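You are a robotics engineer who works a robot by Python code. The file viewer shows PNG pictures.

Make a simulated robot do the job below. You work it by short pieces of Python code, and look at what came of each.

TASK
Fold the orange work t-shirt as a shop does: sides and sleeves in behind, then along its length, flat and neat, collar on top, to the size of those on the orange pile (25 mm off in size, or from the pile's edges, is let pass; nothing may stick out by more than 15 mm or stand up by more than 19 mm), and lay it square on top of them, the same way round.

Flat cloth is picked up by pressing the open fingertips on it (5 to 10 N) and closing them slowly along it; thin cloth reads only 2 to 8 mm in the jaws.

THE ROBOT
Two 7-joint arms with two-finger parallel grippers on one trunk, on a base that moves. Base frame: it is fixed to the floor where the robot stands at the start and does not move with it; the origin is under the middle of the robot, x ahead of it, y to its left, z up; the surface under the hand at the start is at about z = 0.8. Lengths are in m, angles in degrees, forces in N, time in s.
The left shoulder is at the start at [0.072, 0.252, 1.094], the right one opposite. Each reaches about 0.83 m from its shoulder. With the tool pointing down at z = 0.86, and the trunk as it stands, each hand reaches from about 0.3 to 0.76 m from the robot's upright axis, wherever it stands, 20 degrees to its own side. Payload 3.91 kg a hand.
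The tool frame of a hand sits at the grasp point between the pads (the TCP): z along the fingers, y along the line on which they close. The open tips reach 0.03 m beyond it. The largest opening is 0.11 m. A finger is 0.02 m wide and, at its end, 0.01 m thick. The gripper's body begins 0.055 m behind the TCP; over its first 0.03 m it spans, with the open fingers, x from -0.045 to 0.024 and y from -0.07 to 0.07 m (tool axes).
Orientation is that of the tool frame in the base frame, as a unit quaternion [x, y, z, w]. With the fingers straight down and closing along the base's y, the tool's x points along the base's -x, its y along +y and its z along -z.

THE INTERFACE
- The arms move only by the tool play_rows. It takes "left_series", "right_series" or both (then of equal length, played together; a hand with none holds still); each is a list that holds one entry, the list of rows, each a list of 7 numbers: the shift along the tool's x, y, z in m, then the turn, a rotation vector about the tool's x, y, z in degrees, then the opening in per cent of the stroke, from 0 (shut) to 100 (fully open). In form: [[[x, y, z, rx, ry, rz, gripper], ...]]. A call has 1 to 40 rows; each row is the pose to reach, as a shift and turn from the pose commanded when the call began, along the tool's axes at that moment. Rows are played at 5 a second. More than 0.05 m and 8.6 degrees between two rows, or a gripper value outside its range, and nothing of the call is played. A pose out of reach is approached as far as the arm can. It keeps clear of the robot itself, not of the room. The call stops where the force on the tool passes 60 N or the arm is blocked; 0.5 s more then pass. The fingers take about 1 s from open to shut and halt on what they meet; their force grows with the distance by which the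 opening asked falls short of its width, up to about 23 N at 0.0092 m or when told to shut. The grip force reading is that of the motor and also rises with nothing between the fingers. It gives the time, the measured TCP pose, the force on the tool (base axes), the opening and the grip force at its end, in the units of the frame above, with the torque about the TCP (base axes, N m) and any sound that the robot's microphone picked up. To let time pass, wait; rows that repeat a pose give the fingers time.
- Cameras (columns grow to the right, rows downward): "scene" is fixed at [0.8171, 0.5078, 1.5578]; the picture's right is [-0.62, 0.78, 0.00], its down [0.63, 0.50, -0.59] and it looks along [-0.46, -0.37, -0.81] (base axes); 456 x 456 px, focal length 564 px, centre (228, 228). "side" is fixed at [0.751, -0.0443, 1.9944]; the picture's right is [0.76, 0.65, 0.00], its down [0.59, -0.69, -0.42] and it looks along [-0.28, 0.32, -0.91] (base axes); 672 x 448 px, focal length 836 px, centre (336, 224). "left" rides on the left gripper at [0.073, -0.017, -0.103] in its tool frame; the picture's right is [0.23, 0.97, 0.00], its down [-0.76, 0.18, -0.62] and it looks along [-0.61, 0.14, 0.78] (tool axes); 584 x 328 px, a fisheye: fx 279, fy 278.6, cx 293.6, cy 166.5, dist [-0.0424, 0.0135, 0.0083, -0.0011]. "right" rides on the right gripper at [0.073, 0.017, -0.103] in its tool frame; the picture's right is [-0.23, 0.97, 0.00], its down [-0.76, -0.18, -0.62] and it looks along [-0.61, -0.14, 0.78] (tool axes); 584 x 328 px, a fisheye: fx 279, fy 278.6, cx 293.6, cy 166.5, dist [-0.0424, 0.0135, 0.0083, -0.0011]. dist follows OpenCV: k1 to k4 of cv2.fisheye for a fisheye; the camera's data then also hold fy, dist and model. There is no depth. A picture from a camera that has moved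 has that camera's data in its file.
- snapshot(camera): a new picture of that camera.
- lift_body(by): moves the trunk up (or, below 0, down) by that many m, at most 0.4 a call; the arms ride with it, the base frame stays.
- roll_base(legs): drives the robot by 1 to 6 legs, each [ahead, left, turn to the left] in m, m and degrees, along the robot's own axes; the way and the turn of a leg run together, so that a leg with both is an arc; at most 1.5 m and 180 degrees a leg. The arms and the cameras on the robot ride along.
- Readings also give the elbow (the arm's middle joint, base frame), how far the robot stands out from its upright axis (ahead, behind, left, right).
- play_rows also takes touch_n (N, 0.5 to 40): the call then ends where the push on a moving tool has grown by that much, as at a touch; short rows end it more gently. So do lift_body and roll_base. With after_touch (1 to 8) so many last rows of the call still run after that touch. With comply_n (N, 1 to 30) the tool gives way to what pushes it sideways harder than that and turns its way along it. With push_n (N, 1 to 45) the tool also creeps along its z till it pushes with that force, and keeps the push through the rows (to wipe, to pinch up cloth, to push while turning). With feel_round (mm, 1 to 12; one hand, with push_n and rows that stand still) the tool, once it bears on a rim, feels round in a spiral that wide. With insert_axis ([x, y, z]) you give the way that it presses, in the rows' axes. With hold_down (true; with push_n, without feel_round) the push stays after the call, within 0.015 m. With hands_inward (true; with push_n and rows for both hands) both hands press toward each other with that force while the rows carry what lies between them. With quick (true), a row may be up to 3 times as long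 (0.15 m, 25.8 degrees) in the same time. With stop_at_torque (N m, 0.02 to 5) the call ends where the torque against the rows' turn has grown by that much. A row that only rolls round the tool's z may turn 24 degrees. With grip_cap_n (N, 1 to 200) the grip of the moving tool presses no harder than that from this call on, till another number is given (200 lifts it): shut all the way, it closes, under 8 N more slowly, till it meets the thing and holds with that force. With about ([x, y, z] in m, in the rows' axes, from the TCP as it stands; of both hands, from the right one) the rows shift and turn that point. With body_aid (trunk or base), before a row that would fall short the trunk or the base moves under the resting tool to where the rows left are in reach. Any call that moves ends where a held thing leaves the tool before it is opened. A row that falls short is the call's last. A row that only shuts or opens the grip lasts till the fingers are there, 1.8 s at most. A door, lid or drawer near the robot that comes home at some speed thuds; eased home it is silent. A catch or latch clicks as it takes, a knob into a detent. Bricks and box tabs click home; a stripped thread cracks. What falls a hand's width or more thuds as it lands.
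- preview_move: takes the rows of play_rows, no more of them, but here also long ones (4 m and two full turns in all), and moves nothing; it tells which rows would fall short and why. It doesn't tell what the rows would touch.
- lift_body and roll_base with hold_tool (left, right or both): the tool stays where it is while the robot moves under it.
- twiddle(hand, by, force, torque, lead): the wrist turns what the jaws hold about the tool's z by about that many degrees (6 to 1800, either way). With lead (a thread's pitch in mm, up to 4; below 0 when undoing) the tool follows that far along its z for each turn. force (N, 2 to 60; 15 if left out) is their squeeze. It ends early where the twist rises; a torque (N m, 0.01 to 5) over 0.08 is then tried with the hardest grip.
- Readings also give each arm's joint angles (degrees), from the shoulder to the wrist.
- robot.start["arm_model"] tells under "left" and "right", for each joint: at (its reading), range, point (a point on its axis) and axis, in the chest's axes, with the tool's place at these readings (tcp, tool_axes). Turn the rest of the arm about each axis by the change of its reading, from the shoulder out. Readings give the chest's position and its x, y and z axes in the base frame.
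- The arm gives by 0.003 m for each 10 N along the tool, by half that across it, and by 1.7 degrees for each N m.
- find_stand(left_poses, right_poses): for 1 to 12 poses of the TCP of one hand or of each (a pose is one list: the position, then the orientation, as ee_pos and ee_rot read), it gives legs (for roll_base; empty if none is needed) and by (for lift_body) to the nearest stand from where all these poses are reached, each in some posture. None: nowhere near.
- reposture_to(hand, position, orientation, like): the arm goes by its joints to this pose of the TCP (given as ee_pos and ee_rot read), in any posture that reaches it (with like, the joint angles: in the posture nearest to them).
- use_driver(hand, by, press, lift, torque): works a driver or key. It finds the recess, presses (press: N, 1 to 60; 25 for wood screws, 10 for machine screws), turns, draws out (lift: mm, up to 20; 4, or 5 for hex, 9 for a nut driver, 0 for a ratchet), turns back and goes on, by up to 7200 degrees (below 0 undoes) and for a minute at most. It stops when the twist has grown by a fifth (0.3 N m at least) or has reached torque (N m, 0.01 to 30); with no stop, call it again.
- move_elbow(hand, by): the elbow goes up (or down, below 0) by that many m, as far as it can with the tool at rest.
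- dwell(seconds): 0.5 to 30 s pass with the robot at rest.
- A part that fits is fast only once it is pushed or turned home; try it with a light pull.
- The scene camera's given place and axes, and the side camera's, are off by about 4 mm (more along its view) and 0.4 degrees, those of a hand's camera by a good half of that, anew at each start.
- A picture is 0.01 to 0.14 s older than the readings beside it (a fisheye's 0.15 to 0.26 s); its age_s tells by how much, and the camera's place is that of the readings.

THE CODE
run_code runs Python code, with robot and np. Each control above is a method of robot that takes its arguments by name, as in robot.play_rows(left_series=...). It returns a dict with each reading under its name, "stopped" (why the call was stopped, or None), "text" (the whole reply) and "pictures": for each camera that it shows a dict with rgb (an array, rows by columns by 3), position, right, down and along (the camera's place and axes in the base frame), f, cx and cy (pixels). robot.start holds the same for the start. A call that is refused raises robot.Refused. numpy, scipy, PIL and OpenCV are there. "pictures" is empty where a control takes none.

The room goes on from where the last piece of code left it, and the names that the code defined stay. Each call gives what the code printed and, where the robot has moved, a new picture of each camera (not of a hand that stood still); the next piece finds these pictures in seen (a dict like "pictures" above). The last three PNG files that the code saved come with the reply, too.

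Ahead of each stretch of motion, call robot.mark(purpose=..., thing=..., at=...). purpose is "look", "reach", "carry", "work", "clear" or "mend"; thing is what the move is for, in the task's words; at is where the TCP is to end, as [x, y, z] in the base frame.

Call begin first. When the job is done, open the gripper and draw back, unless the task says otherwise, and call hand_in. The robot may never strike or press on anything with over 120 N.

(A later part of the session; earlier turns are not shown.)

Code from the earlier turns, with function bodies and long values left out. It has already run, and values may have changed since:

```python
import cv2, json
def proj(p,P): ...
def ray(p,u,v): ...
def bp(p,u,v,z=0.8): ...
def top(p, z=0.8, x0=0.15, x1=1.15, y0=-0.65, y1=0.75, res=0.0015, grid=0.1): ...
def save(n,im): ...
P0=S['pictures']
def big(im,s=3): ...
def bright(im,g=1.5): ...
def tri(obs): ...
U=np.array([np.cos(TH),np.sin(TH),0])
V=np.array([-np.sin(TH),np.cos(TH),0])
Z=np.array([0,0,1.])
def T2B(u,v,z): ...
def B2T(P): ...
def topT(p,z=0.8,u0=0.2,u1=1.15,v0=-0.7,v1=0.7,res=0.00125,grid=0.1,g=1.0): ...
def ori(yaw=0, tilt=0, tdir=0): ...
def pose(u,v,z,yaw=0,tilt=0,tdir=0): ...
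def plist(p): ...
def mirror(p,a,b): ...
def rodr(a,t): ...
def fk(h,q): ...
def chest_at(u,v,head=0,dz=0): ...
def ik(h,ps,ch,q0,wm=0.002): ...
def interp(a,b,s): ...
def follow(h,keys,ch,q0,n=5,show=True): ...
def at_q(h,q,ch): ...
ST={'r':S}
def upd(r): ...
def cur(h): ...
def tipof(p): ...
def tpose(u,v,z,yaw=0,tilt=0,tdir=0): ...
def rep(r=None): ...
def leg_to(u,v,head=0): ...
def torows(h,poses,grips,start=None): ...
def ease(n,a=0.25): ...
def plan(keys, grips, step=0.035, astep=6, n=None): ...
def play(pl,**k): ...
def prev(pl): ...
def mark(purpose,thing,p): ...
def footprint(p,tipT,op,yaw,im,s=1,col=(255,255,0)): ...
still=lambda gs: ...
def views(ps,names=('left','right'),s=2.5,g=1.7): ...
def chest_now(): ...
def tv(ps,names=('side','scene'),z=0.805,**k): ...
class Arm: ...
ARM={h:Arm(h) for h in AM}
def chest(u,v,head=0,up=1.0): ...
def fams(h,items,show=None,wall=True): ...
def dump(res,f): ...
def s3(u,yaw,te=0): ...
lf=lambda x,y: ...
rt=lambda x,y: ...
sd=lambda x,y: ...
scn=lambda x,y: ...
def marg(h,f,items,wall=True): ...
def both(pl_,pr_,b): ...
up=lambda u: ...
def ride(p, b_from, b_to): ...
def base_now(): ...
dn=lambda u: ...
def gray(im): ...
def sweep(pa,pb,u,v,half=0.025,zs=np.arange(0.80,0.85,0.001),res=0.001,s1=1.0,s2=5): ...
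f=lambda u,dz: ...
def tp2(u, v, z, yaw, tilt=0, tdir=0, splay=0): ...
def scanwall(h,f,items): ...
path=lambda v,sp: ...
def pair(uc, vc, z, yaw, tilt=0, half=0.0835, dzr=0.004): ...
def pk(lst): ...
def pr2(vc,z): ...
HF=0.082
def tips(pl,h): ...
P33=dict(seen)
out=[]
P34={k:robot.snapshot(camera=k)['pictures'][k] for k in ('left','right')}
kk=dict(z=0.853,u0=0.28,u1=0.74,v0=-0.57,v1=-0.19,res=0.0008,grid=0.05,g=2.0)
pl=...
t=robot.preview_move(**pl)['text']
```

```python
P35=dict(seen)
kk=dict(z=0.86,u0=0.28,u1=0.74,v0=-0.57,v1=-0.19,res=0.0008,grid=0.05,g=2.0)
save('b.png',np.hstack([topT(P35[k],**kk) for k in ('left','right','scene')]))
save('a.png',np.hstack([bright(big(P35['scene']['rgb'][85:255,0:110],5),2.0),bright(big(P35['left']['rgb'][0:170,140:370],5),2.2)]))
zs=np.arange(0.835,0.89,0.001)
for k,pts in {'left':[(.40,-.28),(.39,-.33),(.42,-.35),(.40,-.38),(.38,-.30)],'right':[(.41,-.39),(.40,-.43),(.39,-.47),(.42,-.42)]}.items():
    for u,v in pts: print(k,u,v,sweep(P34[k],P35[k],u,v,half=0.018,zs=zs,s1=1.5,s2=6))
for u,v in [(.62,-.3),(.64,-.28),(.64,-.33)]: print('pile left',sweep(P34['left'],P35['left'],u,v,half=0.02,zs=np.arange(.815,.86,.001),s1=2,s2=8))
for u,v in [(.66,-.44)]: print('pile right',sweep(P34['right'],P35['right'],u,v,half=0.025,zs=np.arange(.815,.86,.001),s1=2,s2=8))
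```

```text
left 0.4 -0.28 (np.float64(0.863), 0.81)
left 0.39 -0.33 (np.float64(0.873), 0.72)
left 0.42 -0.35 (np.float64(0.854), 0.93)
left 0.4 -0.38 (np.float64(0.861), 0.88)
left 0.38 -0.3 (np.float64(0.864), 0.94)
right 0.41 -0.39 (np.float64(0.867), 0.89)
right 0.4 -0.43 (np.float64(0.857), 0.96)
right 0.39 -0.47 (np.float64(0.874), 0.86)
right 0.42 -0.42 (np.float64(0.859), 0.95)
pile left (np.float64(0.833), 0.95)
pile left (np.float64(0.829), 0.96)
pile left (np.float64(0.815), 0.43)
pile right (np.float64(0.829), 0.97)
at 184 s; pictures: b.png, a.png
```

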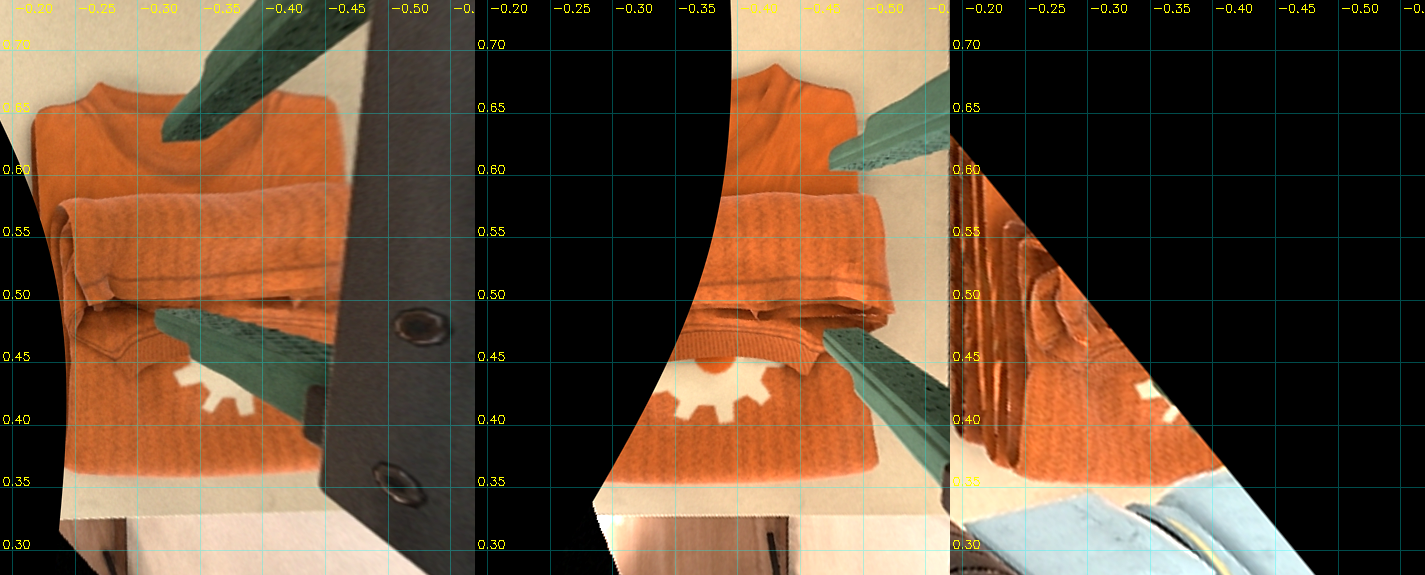

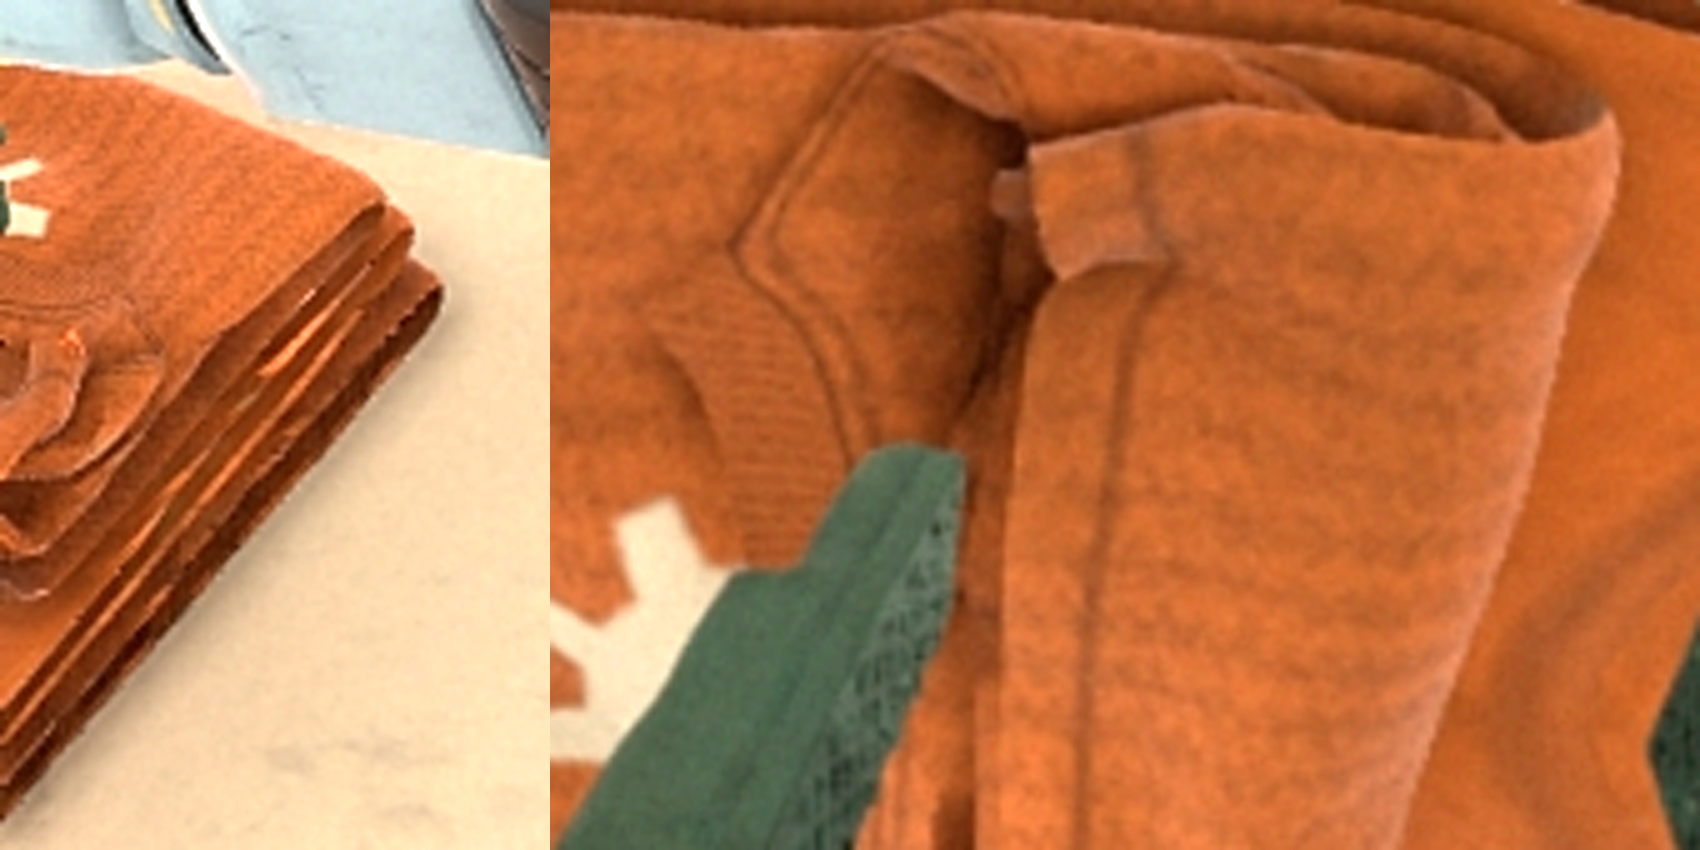

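```python
from scipy.optimize import minimize
from scipy.ndimage import map_coordinates
RES=0.0005
tm=topT(P0['side'],z=0.802,u0=0.653-0.08,u1=0.653+0.08,v0=0.265-0.08,v1=0.265+0.08,res=RES,grid=0).astype(float)
white=lambda im:(im[...,2]+1)/(im[...,0]+1)
tw=white(tm); mk=(tw>0.5).astype(np.uint8)
cs,_=cv2.findContours(mk,cv2.RETR_EXTERNAL,cv2.CHAIN_APPROX_NONE); c=max(cs,key=cv2.contourArea); M=cv2.moments(c); cx,cy=M['m10']/M['m00'],M['m01']/M['m00']
print('gear radius',np.hypot(c[:,0,0]-cx,c[:,0,1]-cy).max()*RES)
gy,gx=np.mgrid[0:tw.shape[0]:2,0:tw.shape[1]:2]; a_=-(gy-cy)*RES; b_=-(gx-cx)*RES; tv_=tw[::2,::2]   # a: across, b: toward collar
def fitgear(p,x0,bmax=-0.012,amin=-1,amax=1):
    sel=(np.hypot(a_,b_)<0.07)&(b_<bmax)&(a_>amin)&(a_<amax); a=a_[sel];b=b_[sel];t=tv_[sel]; w=white(p['rgb'].astype(float))
    def f(x):
        th=x[2]*10; uu=x[0]+b*np.cos(th)+a*np.sin(th); vv=x[1]+b*np.sin(th)-a*np.cos(th)
        px,py=proj(p,uu[:,None]*U+vv[:,None]*V+x[3]*Z); s=map_coordinates(w,[py,px],order=1)
        return -np.corrcoef(s,t)[0,1]
    best=None
    for dz in (-.01,0,.01):
        x=np.array(x0)+[0,0,0,dz]; r_=minimize(f,x,method='Nelder-Mead',options=dict(initial_simplex=np.vstack([x,x+np.eye(4)*0.004]),xatol=1e-4,fatol=1e-4))
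        if best is None or r_.fun<best.fun: best=r_
    return np.round([best.x[0],best.x[1],np.degrees(best.x[2]*10),best.x[3],best.fun],4)
print('right P35',fitgear(P35['right'],[.456,-.381,0,.853]))
print('right P34',fitgear(P34['right'],[.449,-.381,0,.853]))
print('left P34',fitgear(P34['left'],[.463,-.39,0,.853],amax=0.01))
```

```text
gear radius 0.06155890797225722
right P35 [ 0.4497 -0.3792  4.5712  0.8413 -0.8984]
right P34 [ 0.4365 -0.3791  9.0527  0.8379 -0.8053]
left P34 [ 0.4573 -0.3972  2.3592  0.8457 -0.9484]
at 184 s; pictures: none, as the robot has not moved
```

```python
rows=[]
seq=[pair(.415,-.372,.857,-90,-10,.088),pair(.52,-.372,.857,-90,0,.088),pair(.62,-.372,.857,-90,12,.088),pair(.695,-.372,.857,-90,22,.088)]
for b in [(u,v,h,up) for up in (1,0.5,0) for u in (0.11,0.14,0.165) for v in (-0.02,0.01,0.04) for h in (-20,-25,-31)]:
    ch=chest(*b)
    l=scanwall('left',1,[(p[0],ch) for p in seq])[0]; rr,ev=scanwall('right',0,[(p[1],ch) for p in seq])
    if min(ev)>=-0.54: rows.append((min(l+rr),b,l,rr,ev))
for x in sorted(rows,key=lambda x:-x[0])[:14]: print(x)
```

```text
(22, (0.165, 0.01, -31, 1), [22, 25, 26, 26], [22, 43, 46, 34], [-0.54, -0.51, -0.47, -0.42])
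(22, (0.11, 0.04, -31, 0), [22, 26, 27, 26], [29, 35, 43, 28], [-0.53, -0.5, -0.46, -0.4])
(20, (0.14, 0.04, -31, 0), [20, 24, 26, 27], [30, 36, 43, 41], [-0.54, -0.51, -0.48, -0.45])
(19, (0.14, 0.04, -31, 0.5), [19, 23, 24, 23], [32, 39, 46, 31], [-0.52, -0.49, -0.45, -0.4])
(18, (0.165, 0.04, -31, 0.5), [18, 22, 24, 24], [33, 39, 47, 42], [-0.53, -0.51, -0.47, -0.44])
(18, (0.165, 0.04, -31, 0), [18, 23, 26, 26], [19, 35, 44, 48], [-0.54, -0.52, -0.5, -0.47])
(16, (0.165, 0.04, -31, 1), [16, 20, 20, 19], [37, 43, 45, 19], [-0.51, -0.48, -0.44, -0.37])
(14, (0.11, 0.04, -25, 0), [14, 17, 17, 15], [22, 36, 43, 47], [-0.54, -0.52, -0.49, -0.45])
(12, (0.14, 0.04, -25, 0.5), [12, 14, 14, 12], [22, 39, 47, 48], [-0.53, -0.51, -0.48, -0.45])
(10, (0.165, 0.04, -25, 0.5), [10, 14, 14, 14], [13, 40, 46, 54], [-0.54, -0.52, -0.5, -0.47])
(9, (0.11, 0.04, -25, 0.5), [13, 15, 13, 9], [33, 39, 47, 30], [-0.53, -0.5, -0.46, -0.41])
(7, (0.165, 0.04, -25, 1), [9, 11, 10, 7], [38, 44, 51, 43], [-0.52, -0.5, -0.47, -0.43])
(2, (0.14, 0.04, -25, 1), [10, 11, 9, 2], [36, 43, 50, 25], [-0.52, -0.49, -0.45, -0.39])
(1, (0.14, 0.04, -20, 0.5), [5, 7, 6, 1], [8, 39, 48, 56], [-0.54, -0.53, -0.5, -0.47])
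at 184 s; pictures: none, as the robot has not moved
```

```python
mark('work','orange work t-shirt',pair(.695,-.372,.857,-90,22,.088)[0])
r=upd(robot.lift_body(by=-0.115,hold_tool='both')); rep(r)
pl=plan(pk([pair(.47,-.371,.925,-90,-3,.086,.003),pair(.417,-.372,.895,-90,-10,.088,.003),pair(.412,-.372,.859,-90,-10,.088,.003)]),{'left':[70,20,0,0],'right':[70,20,0,0]},step=0.02)
t=robot.preview_move(**pl)['text']; print(t)
q=follow('right',[cur('right'),pair(.47,-.371,.925,-90,-3,.086,.003)[1],pair(.412,-.372,.859,-90,-10,.088,.003)[1]],chest_now(),ST['r']['right_joint angles'])
Q,E=ARM['right'].sols(pair(.412,-.372,.859,-90,-10,.088,.003)[1],chest_now()); print('worst elbow',E[:,1].min())
if 'every row' in t and E[:,1].min()>-0.54: r=play(pl)
```

```text
t 186.7 stopped None
left tip [ 0.5389 -0.2852  0.9352] zax [ 0.11 -0.08 -0.99] F [ 0.1 -0.  -0.6] open 0.0774 ff 0.2 q [117   1 -77  77  77 -99  15] elb [0.57 0.03 1.09]
right tip [ 0.5422 -0.4496  0.9398] zax [ 0.11  0.09 -0.99] F [0.5 0.4 0.3] open 0.0774 ff 0.1 q [117  31 -75  73 -92  96 -81] elb [ 0.22 -0.49  1.09]
base [0.108 0.044] -30.9 chest [0.152 0.015 1.109] [0.8209, -0.2806, -0.4974] [-0.362, 0.152]
every row is in reach
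right [ 0.47 -0.46  0.96] q [ 132   39 -101   82  -74   90  -78] err 0.0000 0.0 worst 0.0000 elbow [ 0.17 -0.51  1.15]
right [ 0.42 -0.46  0.89] q [ 128   44 -106   90  -77   89  -76] err 0.0000 0.0 worst 0.0000 elbow [ 0.15 -0.52  1.13]
worst elbow -0.5251768658430768
t 189.1 stopped None
left tip [ 0.4119 -0.2842  0.8586] zax [-0.17 -0.09 -0.98] F [ 0.4 -0.4 -0.6] open 0.0 ff 18.1 q [105  -2 -77  86  80 -93  27] elb [0.55 0.02 1.02]
right tip [ 0.4111 -0.4601  0.862 ] zax [-0.17  0.09 -0.98] F [0.4 0.4 0.4] open 0.0 ff 17.9 q [112  45 -82  91 -88 101 -74] elb [ 0.14 -0.52  1.07]
base [0.108 0.044] -30.9 chest [0.151 0.015 1.108] [0.8204, -0.2805, -0.4983] [-0.362, 0.152]
at 190 s; pictures: scene, right, left, side
```

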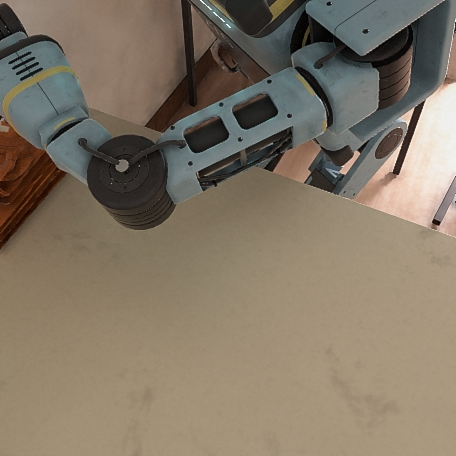

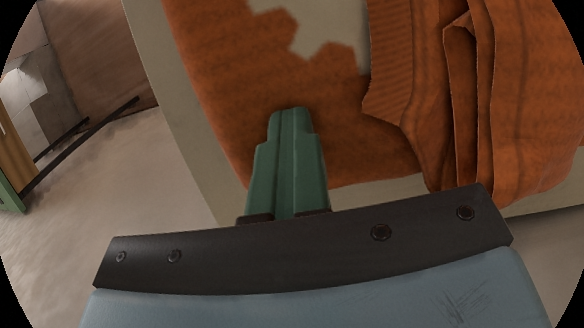

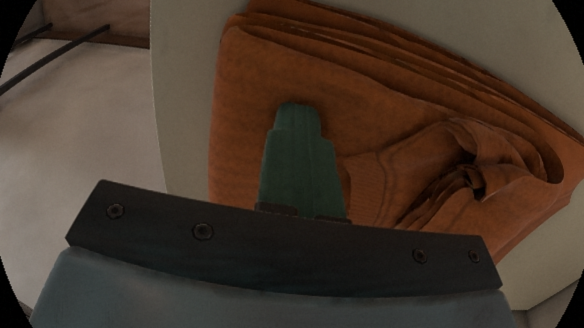

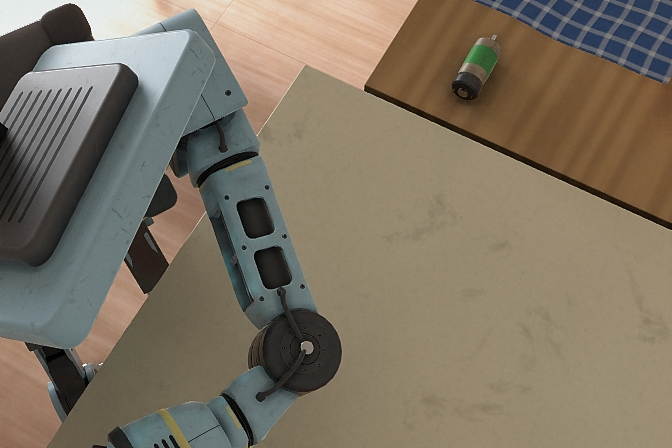

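```python
P36=dict(seen)
zs=np.arange(0.835,0.895,0.001)
for k,pts in {'left':[(.38,-.26),(.44,-.26),(.38,-.3),(.46,-.27),(.47,-.3),(.53,-.28),(.55,-.3)],'right':[(.415,-.40),(.43,-.41),(.38,-.42),(.46,-.43),(.47,-.41),(.52,-.44),(.55,-.44)]}.items():
    for u,v in pts: print(k,u,v,sweep(P36[k],P35[k],u,v,half=0.014,zs=zs,s1=1.2,s2=6))
print(fitgear(P36['right'],[.45,-.38,0,.85],amin=0.0))
save('a.png',np.hstack([bright(big(P36['left']['rgb'][0:260,200:584],2.2),2.2),bright(big(P36['right']['rgb'][0:260,200:584],2.2),2.2)]))
```

```text
left 0.38 -0.26 (np.float64(0.871), 0.93)
left 0.44 -0.26 (np.float64(0.854), 0.74)
left 0.38 -0.3 (np.float64(0.872), 0.93)
left 0.46 -0.27 (np.float64(0.875), 0.71)
left 0.47 -0.3 (np.float64(0.871), 0.7)
left 0.53 -0.28 (np.float64(0.885), 0.56)
left 0.55 -0.3 (np.float64(0.851), 0.41)
right 0.415 -0.4 (np.float64(0.86), 0.32)
right 0.43 -0.41 (np.float64(0.865), 0.66)
right 0.38 -0.42 (np.float64(0.878), 0.94)
right 0.46 -0.43 (np.float64(0.866), 0.7)
right 0.47 -0.41 (np.float64(0.868), 0.26)
right 0.52 -0.44 (np.float64(0.893), 0.71)
right 0.55 -0.44 (np.float64(0.89), 0.29)
[ 0.4428 -0.3844 16.2865  0.8122 -0.6643]
at 190 s; pictures: a.png
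```

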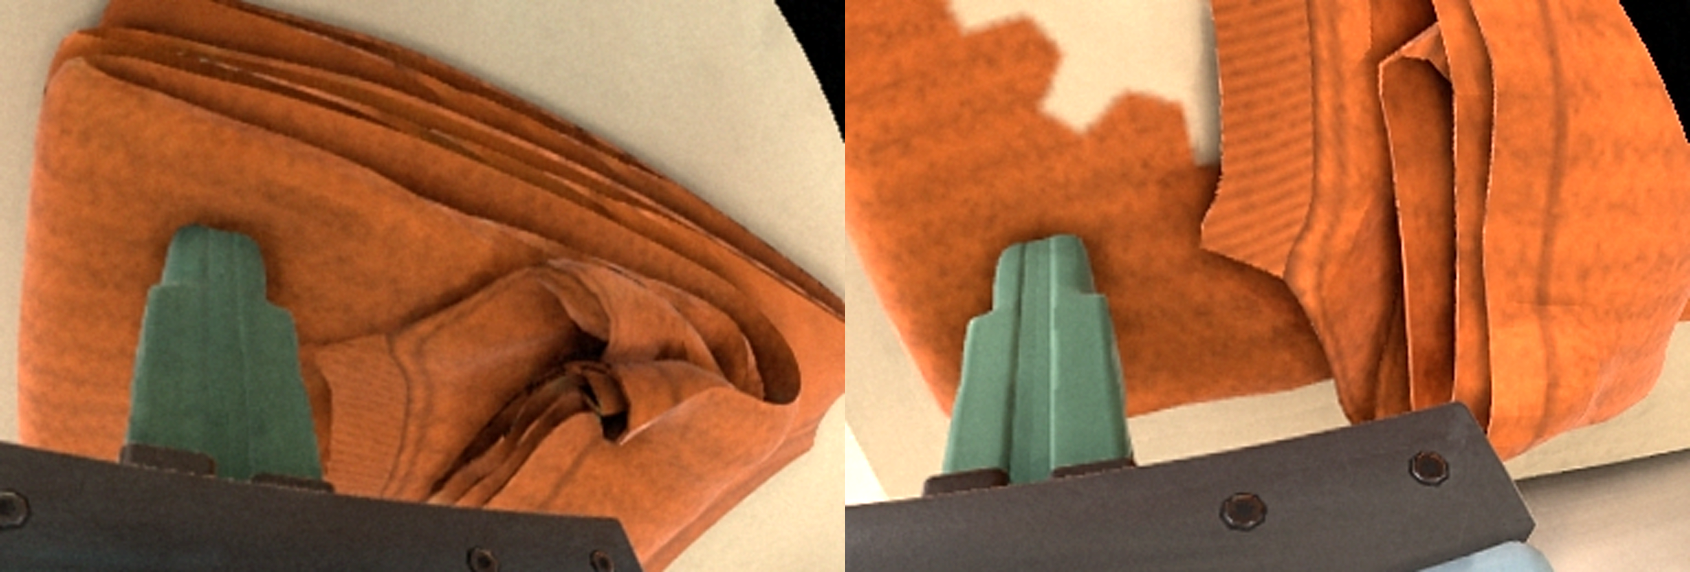

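```python
def sweepw(pa,pb,u,v,half,zs,fn):
    out=[]
    for z in zs:
        a,b=[fn(topT(p,z=z,u0=u-half,u1=u+half,v0=v-half,v1=v+half,res=0.0005,grid=0).astype(float)) for p in (pa,pb)]
        out.append(np.corrcoef(a.ravel(),b.ravel())[0,1])
    i=int(np.argmax(out)); return round(zs[i],3),round(out[i],2)
print(sweepw(P36['right'],P35['right'],.425,-.418,.013,np.arange(.84,.885,.001),white))
out=[]
for z in (0.855,0.862,0.869):
    kk=dict(z=z,u0=0.38,u1=0.50,v0=-0.50,v1=-0.38,res=0.0004,grid=0.02,g=2.0)
    out.append(np.vstack([topT(P[k],**kk) for P,k in ((P35,'right'),(P36,'right'))]))
save('a.png',np.hstack(out))
```

```text
(np.float64(0.866), np.float64(0.99))
at 190 s; pictures: a.png
```

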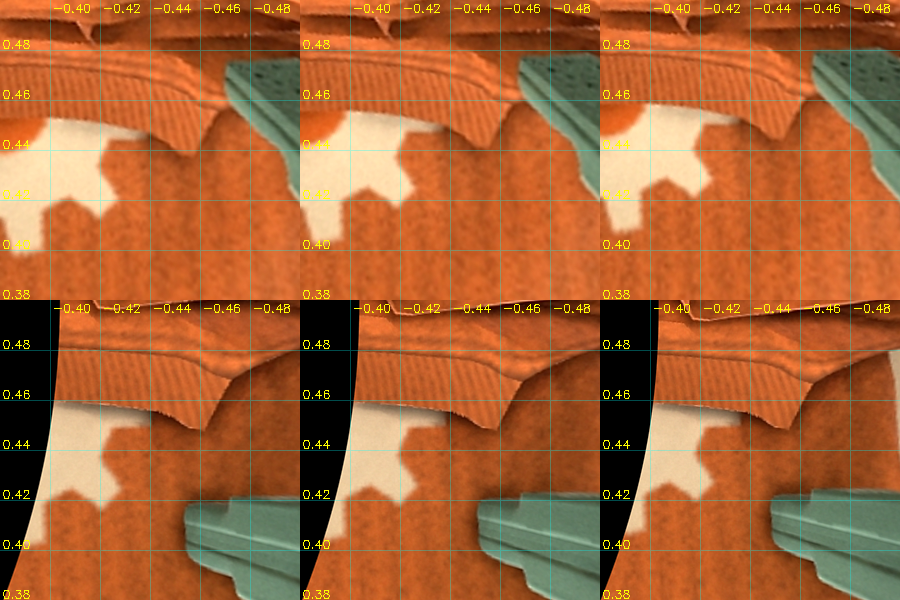

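```python
seq=[pair(.420,-.372,.8655,-90,-9,.088,.003),pair(.47,-.372,.8645,-90,-4,.088,.003),pair(.53,-.372,.864,-90,0,.088,.003)]
pl=plan(pk(seq),{'left':0,'right':0},step=0.009)
t=robot.preview_move(**pl)['text']; print(t,len(pl['left_series'][0]))
if 'every row' in t: r=play(pl)
```

```text
every row is in reach 16
t 197.3 stopped None
left tip [ 0.5298 -0.2837  0.8635] zax [-0.01 -0.09 -1.  ] F [-0.4 -0.4 -0.7] open 0.0 ff 18.4 q [109   2 -78  76  76 -94  13] elb [0.57 0.04 1.04]
right tip [ 0.5299 -0.4599  0.8664] zax [-0.01  0.09 -1.  ] F [-0.2  0.6  0.3] open 0.0 ff 18.0 q [113  29 -80  68 -93  94 -84] elb [ 0.22 -0.48  1.07]
base [0.108 0.044] -30.9 chest [0.151 0.015 1.108] [0.8204, -0.2805, -0.4982] [-0.362, 0.152]
at 198 s; pictures: scene, right, left, side
```

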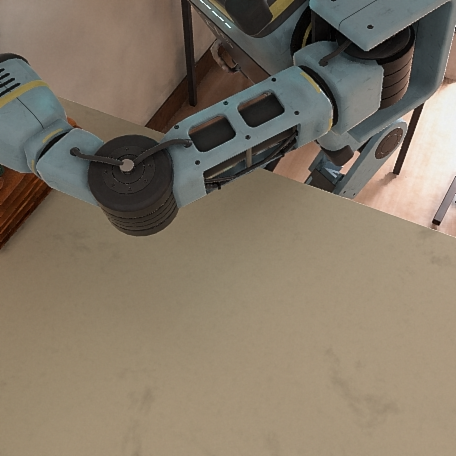

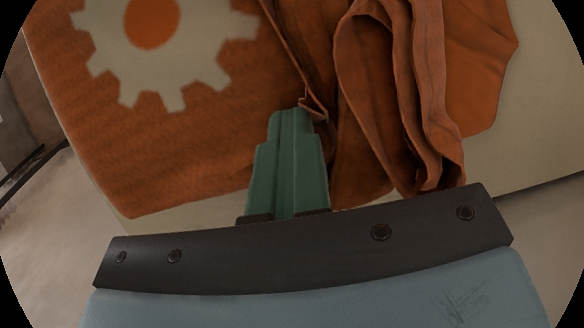

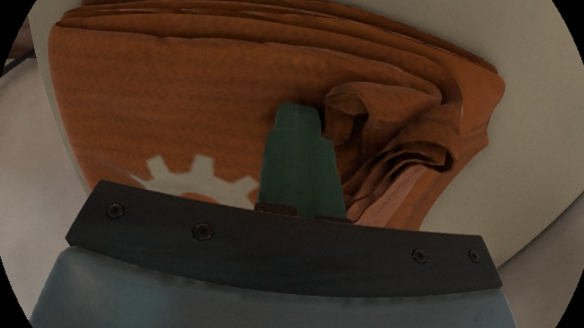

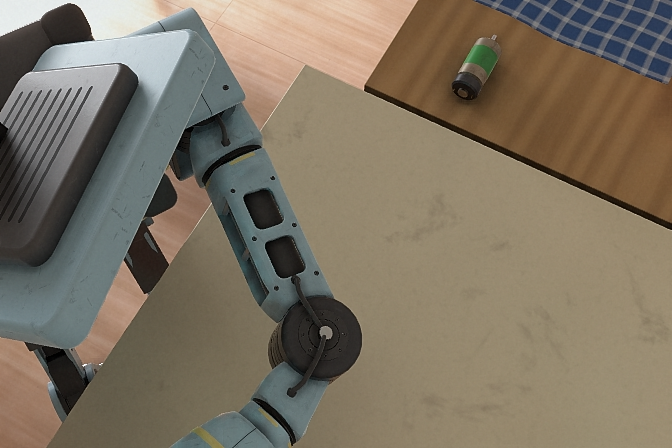

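```python
P37=dict(seen)
kk=dict(z=0.86,u0=0.28,u1=0.74,v0=-0.57,v1=-0.19,res=0.0008,grid=0.05,g=2.1)
save('b.png',np.hstack([topT(P37[k],**kk) for k in ('left','right')]))
save('a.png',np.hstack([bright(big(P37['left']['rgb'][0:260,240:540],2.7),2.4),bright(big(P37['right']['rgb'][0:260,240:540],2.7),2.2)]))
```

```text
at 198 s; pictures: b.png, a.png
```

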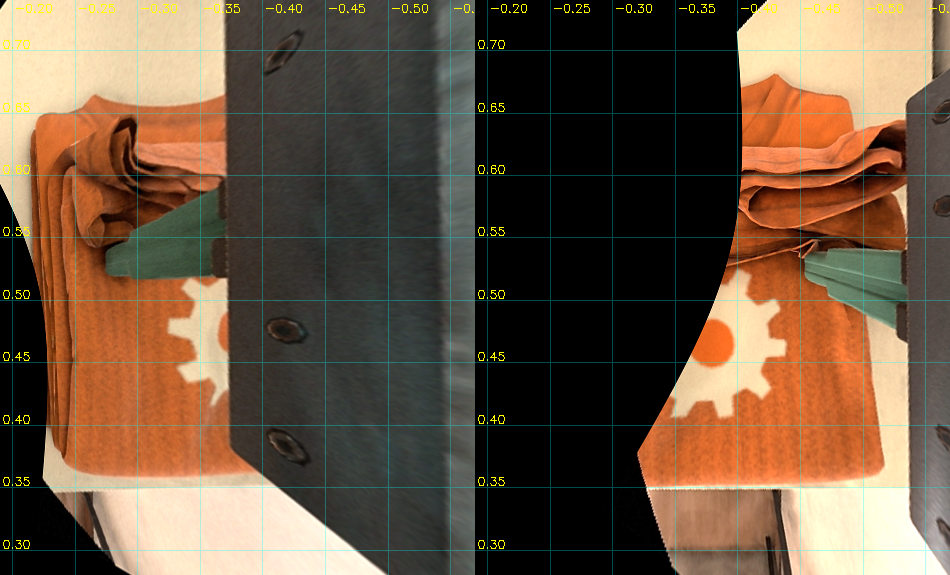

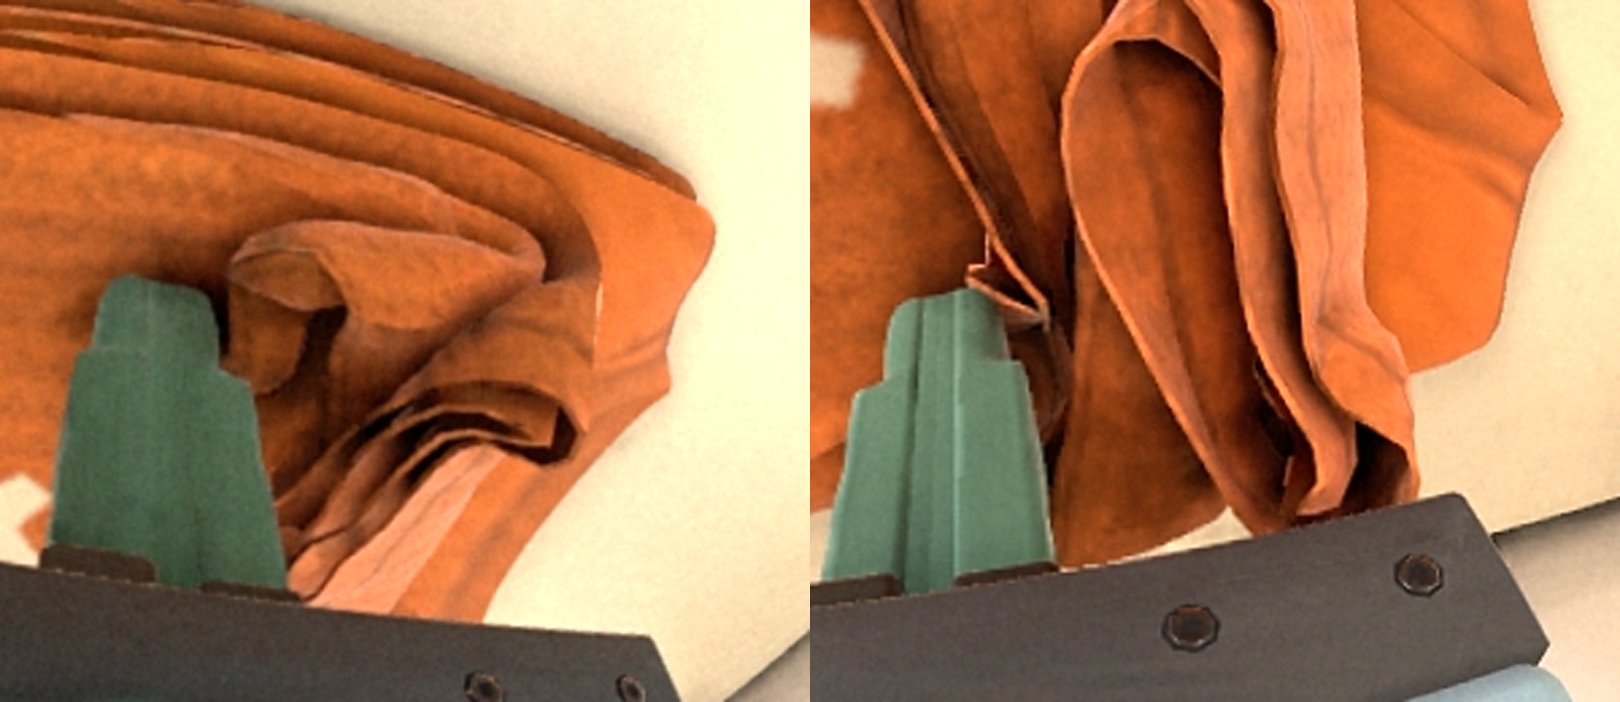

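```python
seq=[pair(.57,-.372,.8635,-90,3,.088,.003),pair(.62,-.372,.863,-90,8,.088,.003)]
pl=plan(pk(seq),{'left':0,'right':0},step=0.009)
t=robot.preview_move(**pl)['text']; print(t,len(pl['left_series'][0]))
if 'every row' in t: r=play(pl)
```

```text
every row is in reach 12
t 205.8 stopped None
left tip [ 0.6203 -0.2839  0.8634] zax [ 0.14 -0.09 -0.99] F [-0.2 -0.2 -1. ] open 0.0 ff 17.9 q [112   3 -80  66  71 -90   2] elb [0.58 0.04 1.06]
right tip [ 0.6196 -0.4607  0.8666] zax [ 0.15  0.09 -0.99] F [-0.2  0.   0.7] open 0.0 ff 19.0 q [114  16 -78  45 -95  85 -94] elb [ 0.28 -0.43  1.07]
base [0.108 0.044] -30.9 chest [0.151 0.015 1.109] [0.8207, -0.2805, -0.4977] [-0.362, 0.152]
at 206 s; pictures: scene, right, left, side
```

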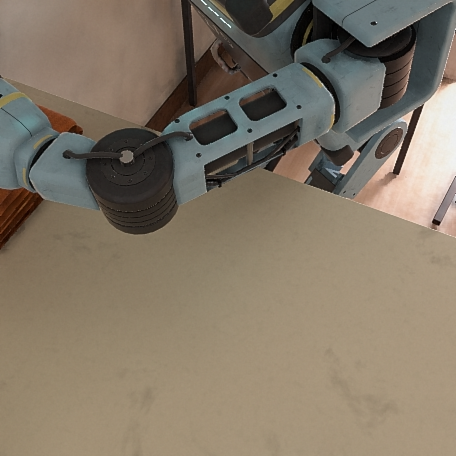

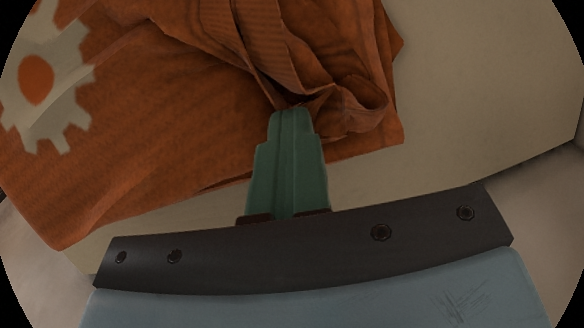

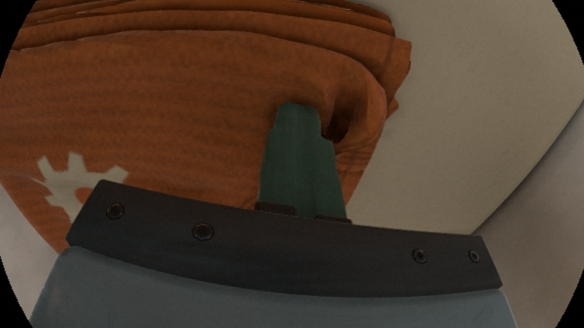

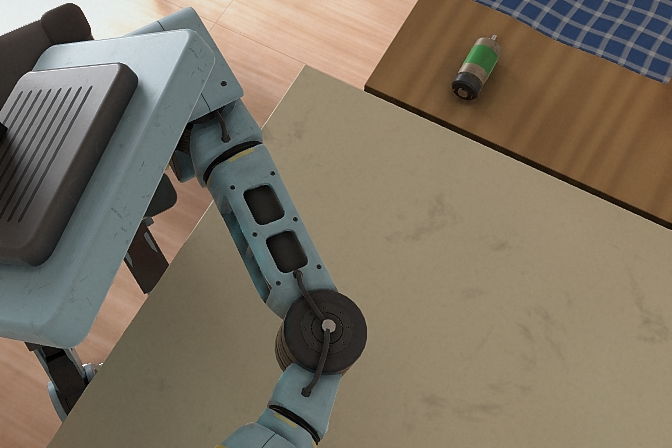

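```python
P38=dict(seen)
kk=dict(z=0.86,u0=0.28,u1=0.76,v0=-0.57,v1=-0.19,res=0.0008,grid=0.05,g=2.1)
save('b.png',np.hstack([topT(P38[k],**kk) for k in ('left','right')]))
save('a.png',np.hstack([bright(big(P38['left']['rgb'][0:260,150:450],2.7),2.5),bright(big(P38['right']['rgb'][0:260,130:430],2.7),2.3)]))
```

```text
at 206 s; pictures: b.png, a.png
```

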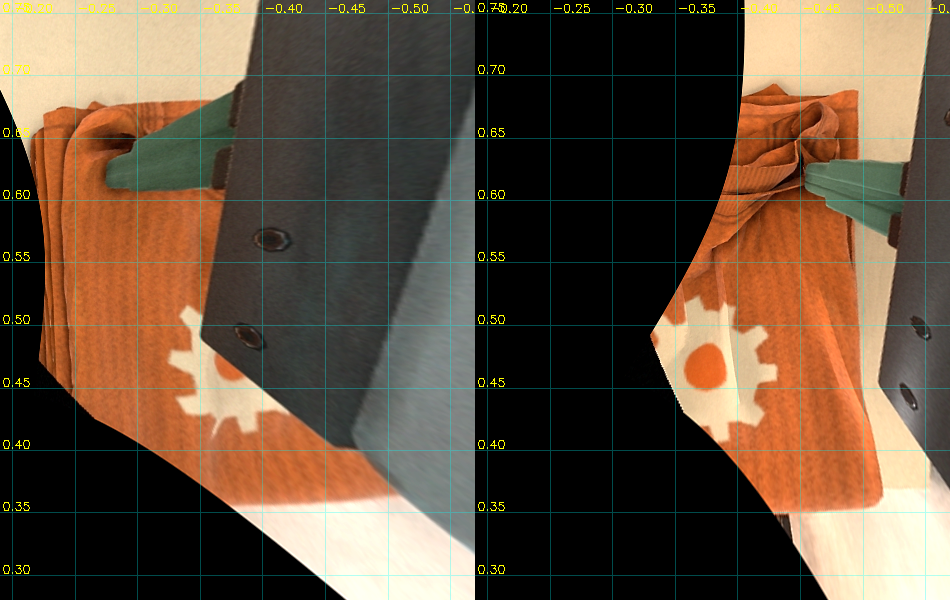

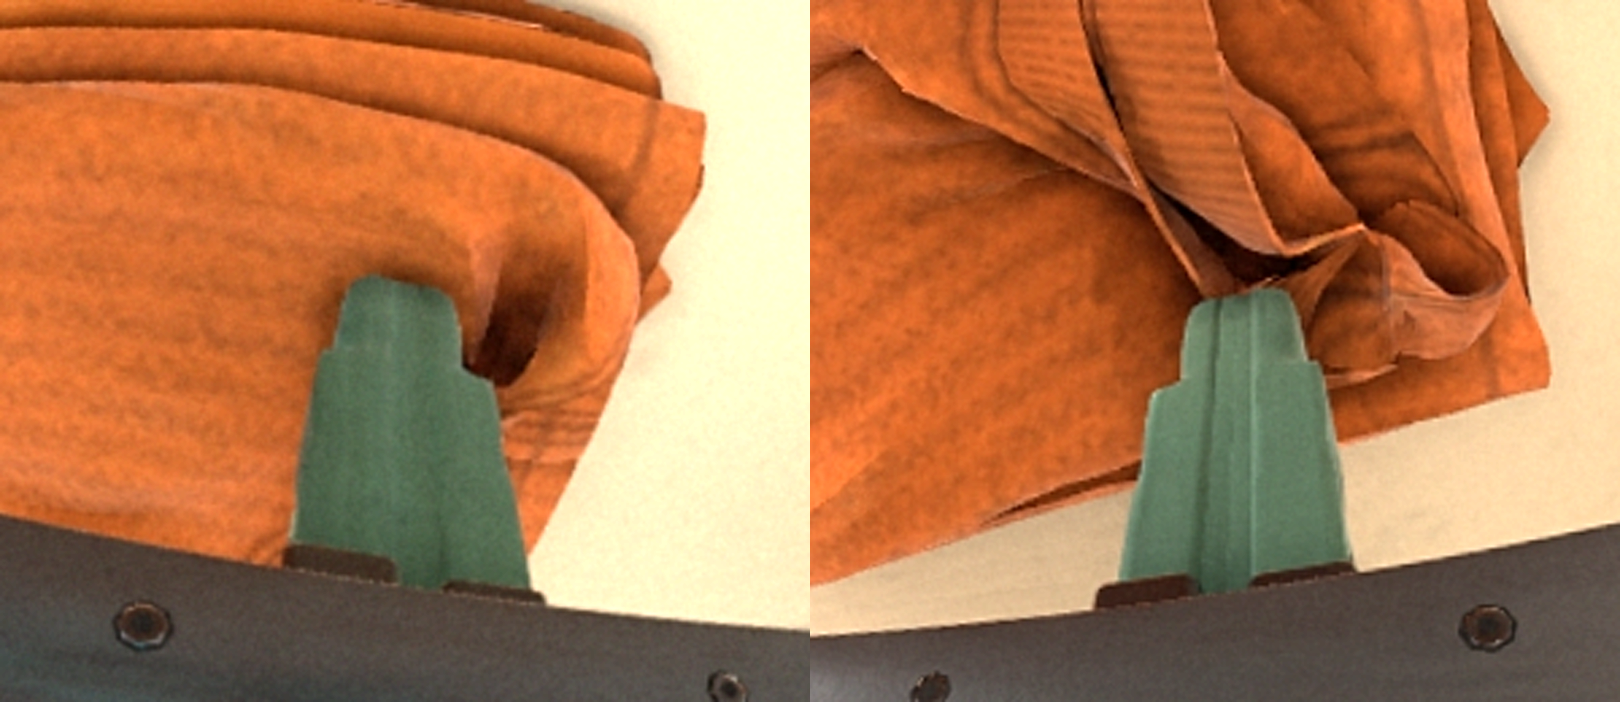

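```python
seq=[pair(.66,-.372,.863,-90,12,.094,.003),pair(.705,-.372,.862,-90,20,.098,.003)]
pl=plan(pk(seq),{'left':0,'right':0},step=0.009)
t=robot.preview_move(**pl)['text']; print(t,len(pl['left_series'][0]))
if 'every row' in t: r=play(pl)
```

```text
right hand would fall short: row 7, 8, 9, 10, 11 (row 7: the arm is stretched; short by 0.008 m and 1.0 degrees; the last pose is in reach with the trunk moved by -0.1 m; with body_aid the robot looks for a place from which the rows are in reach) 11
at 206 s; pictures: scene, side
```

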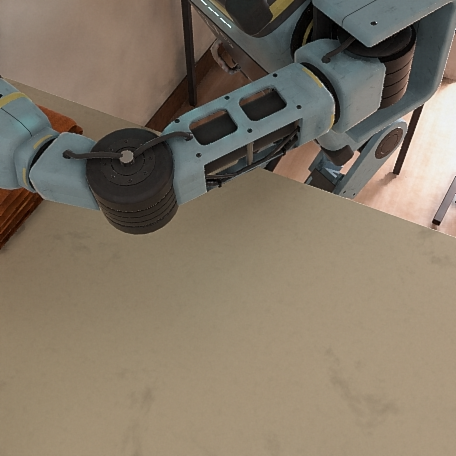

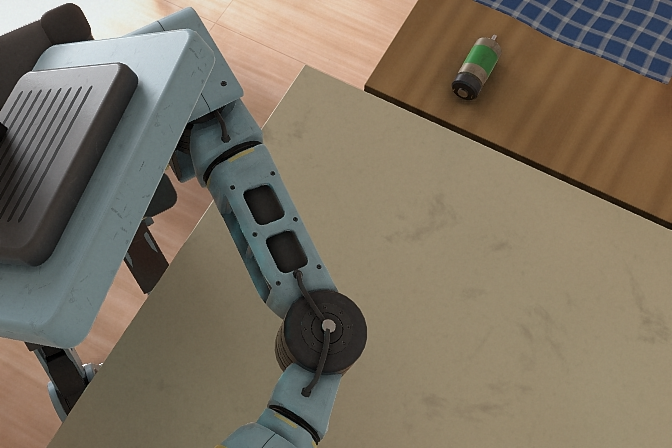

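```python
import inspect
rep()
print(base_now())
```

```text
t 205.8 stopped None
left tip [ 0.6203 -0.2839  0.8634] zax [ 0.14 -0.09 -0.99] F [-0.2 -0.2 -1. ] open 0.0 ff 17.9 q [112   3 -80  66  71 -90   2] elb [0.58 0.04 1.06]
right tip [ 0.6196 -0.4607  0.8666] zax [ 0.15  0.09 -0.99] F [-0.2  0.   0.7] open 0.0 ff 19.0 q [114  16 -78  45 -95  85 -94] elb [ 0.28 -0.43  1.07]
base [0.108 0.044] -30.9 chest [0.151 0.015 1.109] [0.8207, -0.2805, -0.4977] [-0.362, 0.152]
(np.float64(0.10794579230793346), np.float64(0.04357242158765674), -30.9)
at 206 s; pictures: none, as the robot has not moved
```

```python
save('a.png',big(P38['left']['rgb'],2)); save('b.png',big(P38['right']['rgb'],2)); save('c.png',big(P38['scene']['rgb'],2))
for keys in ([pair(.66,-.372,.862,-90,18,.092,.003), pair(.705,-.372,.860,-90,30,.094,.003)],
             [pair(.66,-.372,.862,-90,20,.092,.003), pair(.705,-.372,.860,-90,35,.094,.003)]):
    pl=plan(pk(keys),{'left':0,'right':0},step=0.012,astep=3)
    prev(pl)
```

```text
9 rows: every row is in reach
11 rows: every row is in reach
at 206 s; pictures: scene, side, a.png, b.png, c.png
```

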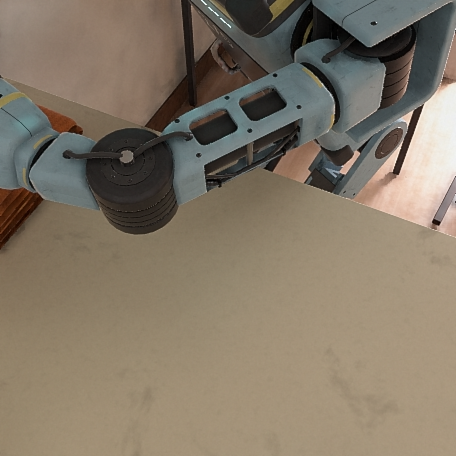

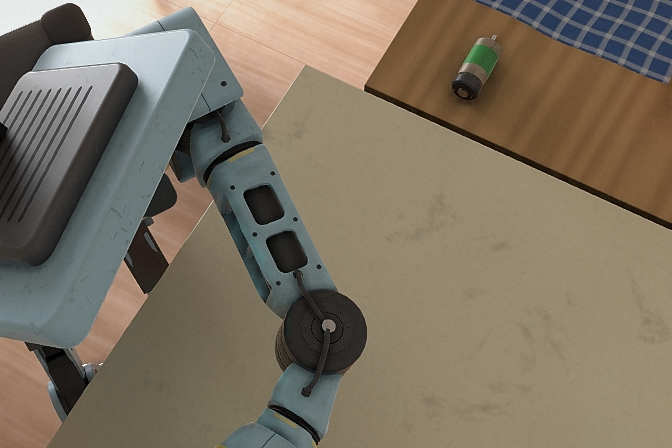

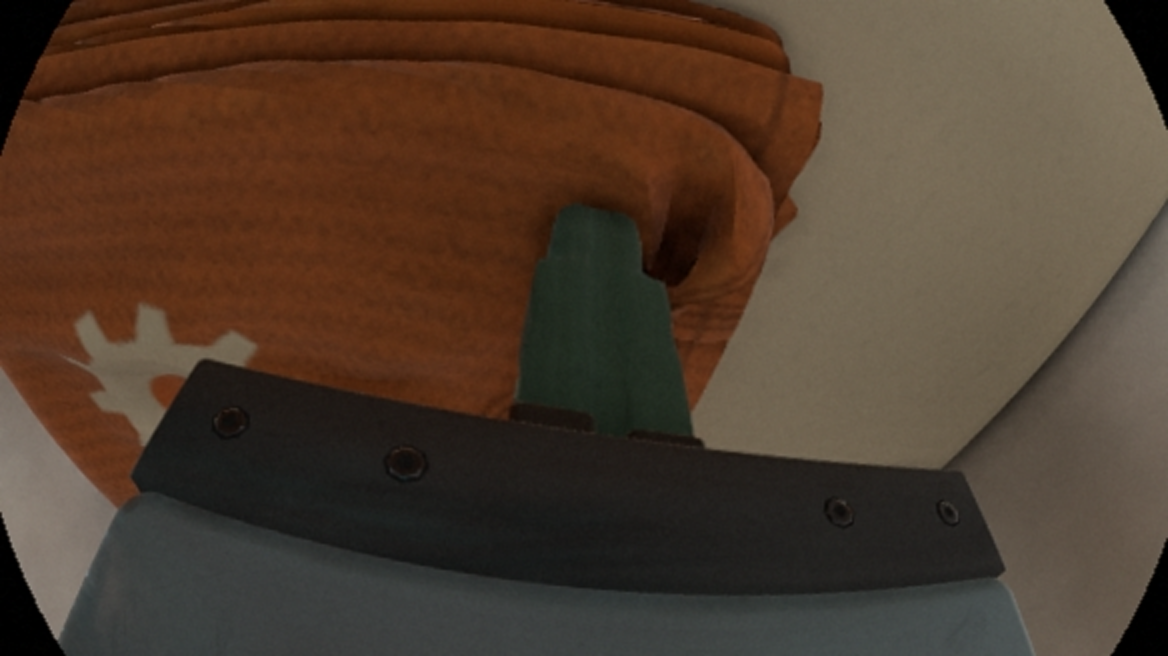

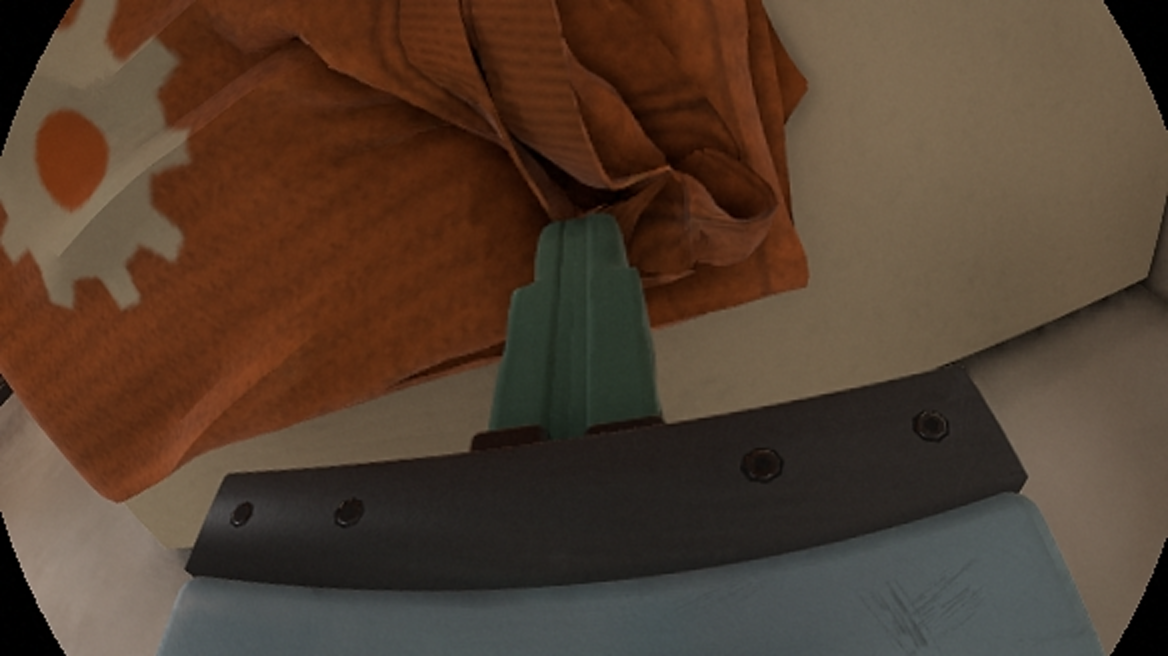

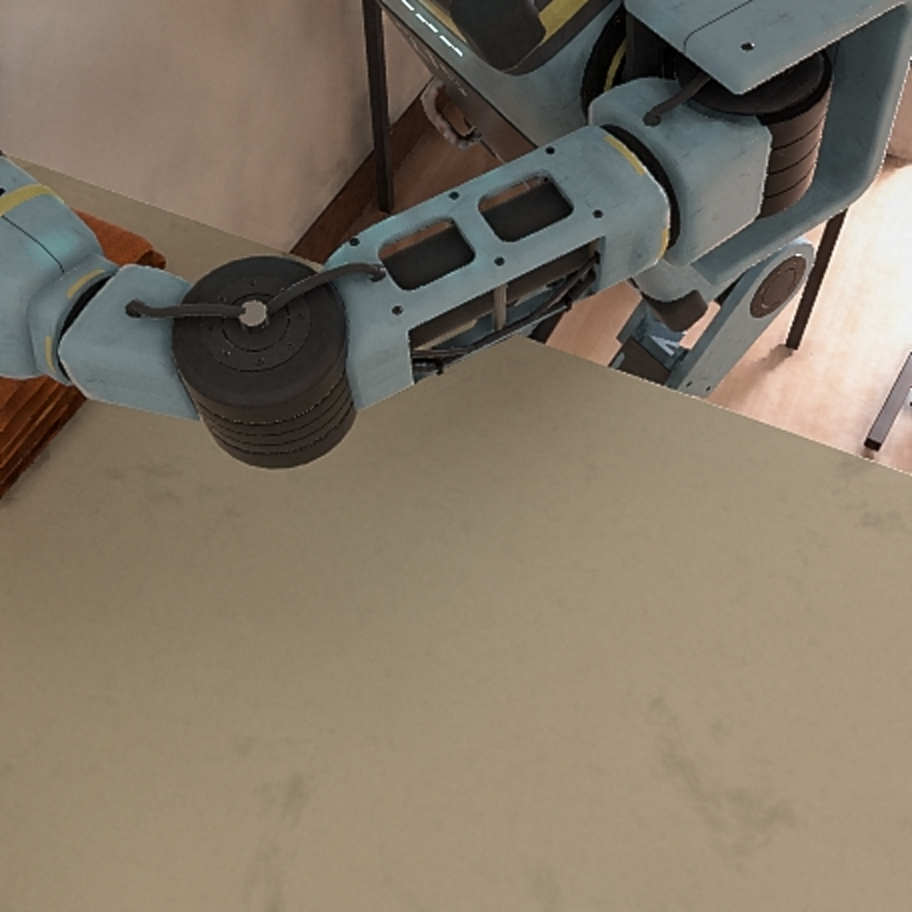

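```python
keys=[pair(.66,-.372,.863,-90,18,.092,.003), pair(.705,-.372,.863,-90,30,.096,.003)]
pl=plan(pk(keys),{'left':0,'right':0},step=0.010,astep=2.5)
prev(pl)
mark('work','stroke the collar end of the t-shirt flat',keys[-1][0])
r=play(pl)
P39={k:robot.snapshot(camera=k)['pictures'][k] for k in ('left','right')}
save('a.png',big(bright(P39['left']['rgb'],1.3),2)); save('b.png',big(bright(P39['right']['rgb'],1.3),2))
```

```text
11 rows: every row is in reach
t 208.7 stopped None
left tip [ 0.7051 -0.2762  0.8624] zax [ 0.5  -0.09 -0.86] F [-0.  -0.5 -0.3] open 0.0 ff 17.6 q [115   5 -90  67  55 -84   4] elb [0.58 0.05 1.07]
right tip [ 0.7056 -0.4674  0.8656] zax [ 0.49  0.09 -0.87] F [ 0.4  0.3 -0.1] open 0.0 ff 17.6 q [ 111   12  -74   36  -96   63 -102] elb [ 0.3  -0.41  1.06]
base [0.108 0.044] -30.9 chest [0.151 0.016 1.109] [0.8208, -0.2806, -0.4975] [-0.362, 0.152]
at 209 s; pictures: scene, right, left, side, a.png, b.png
```

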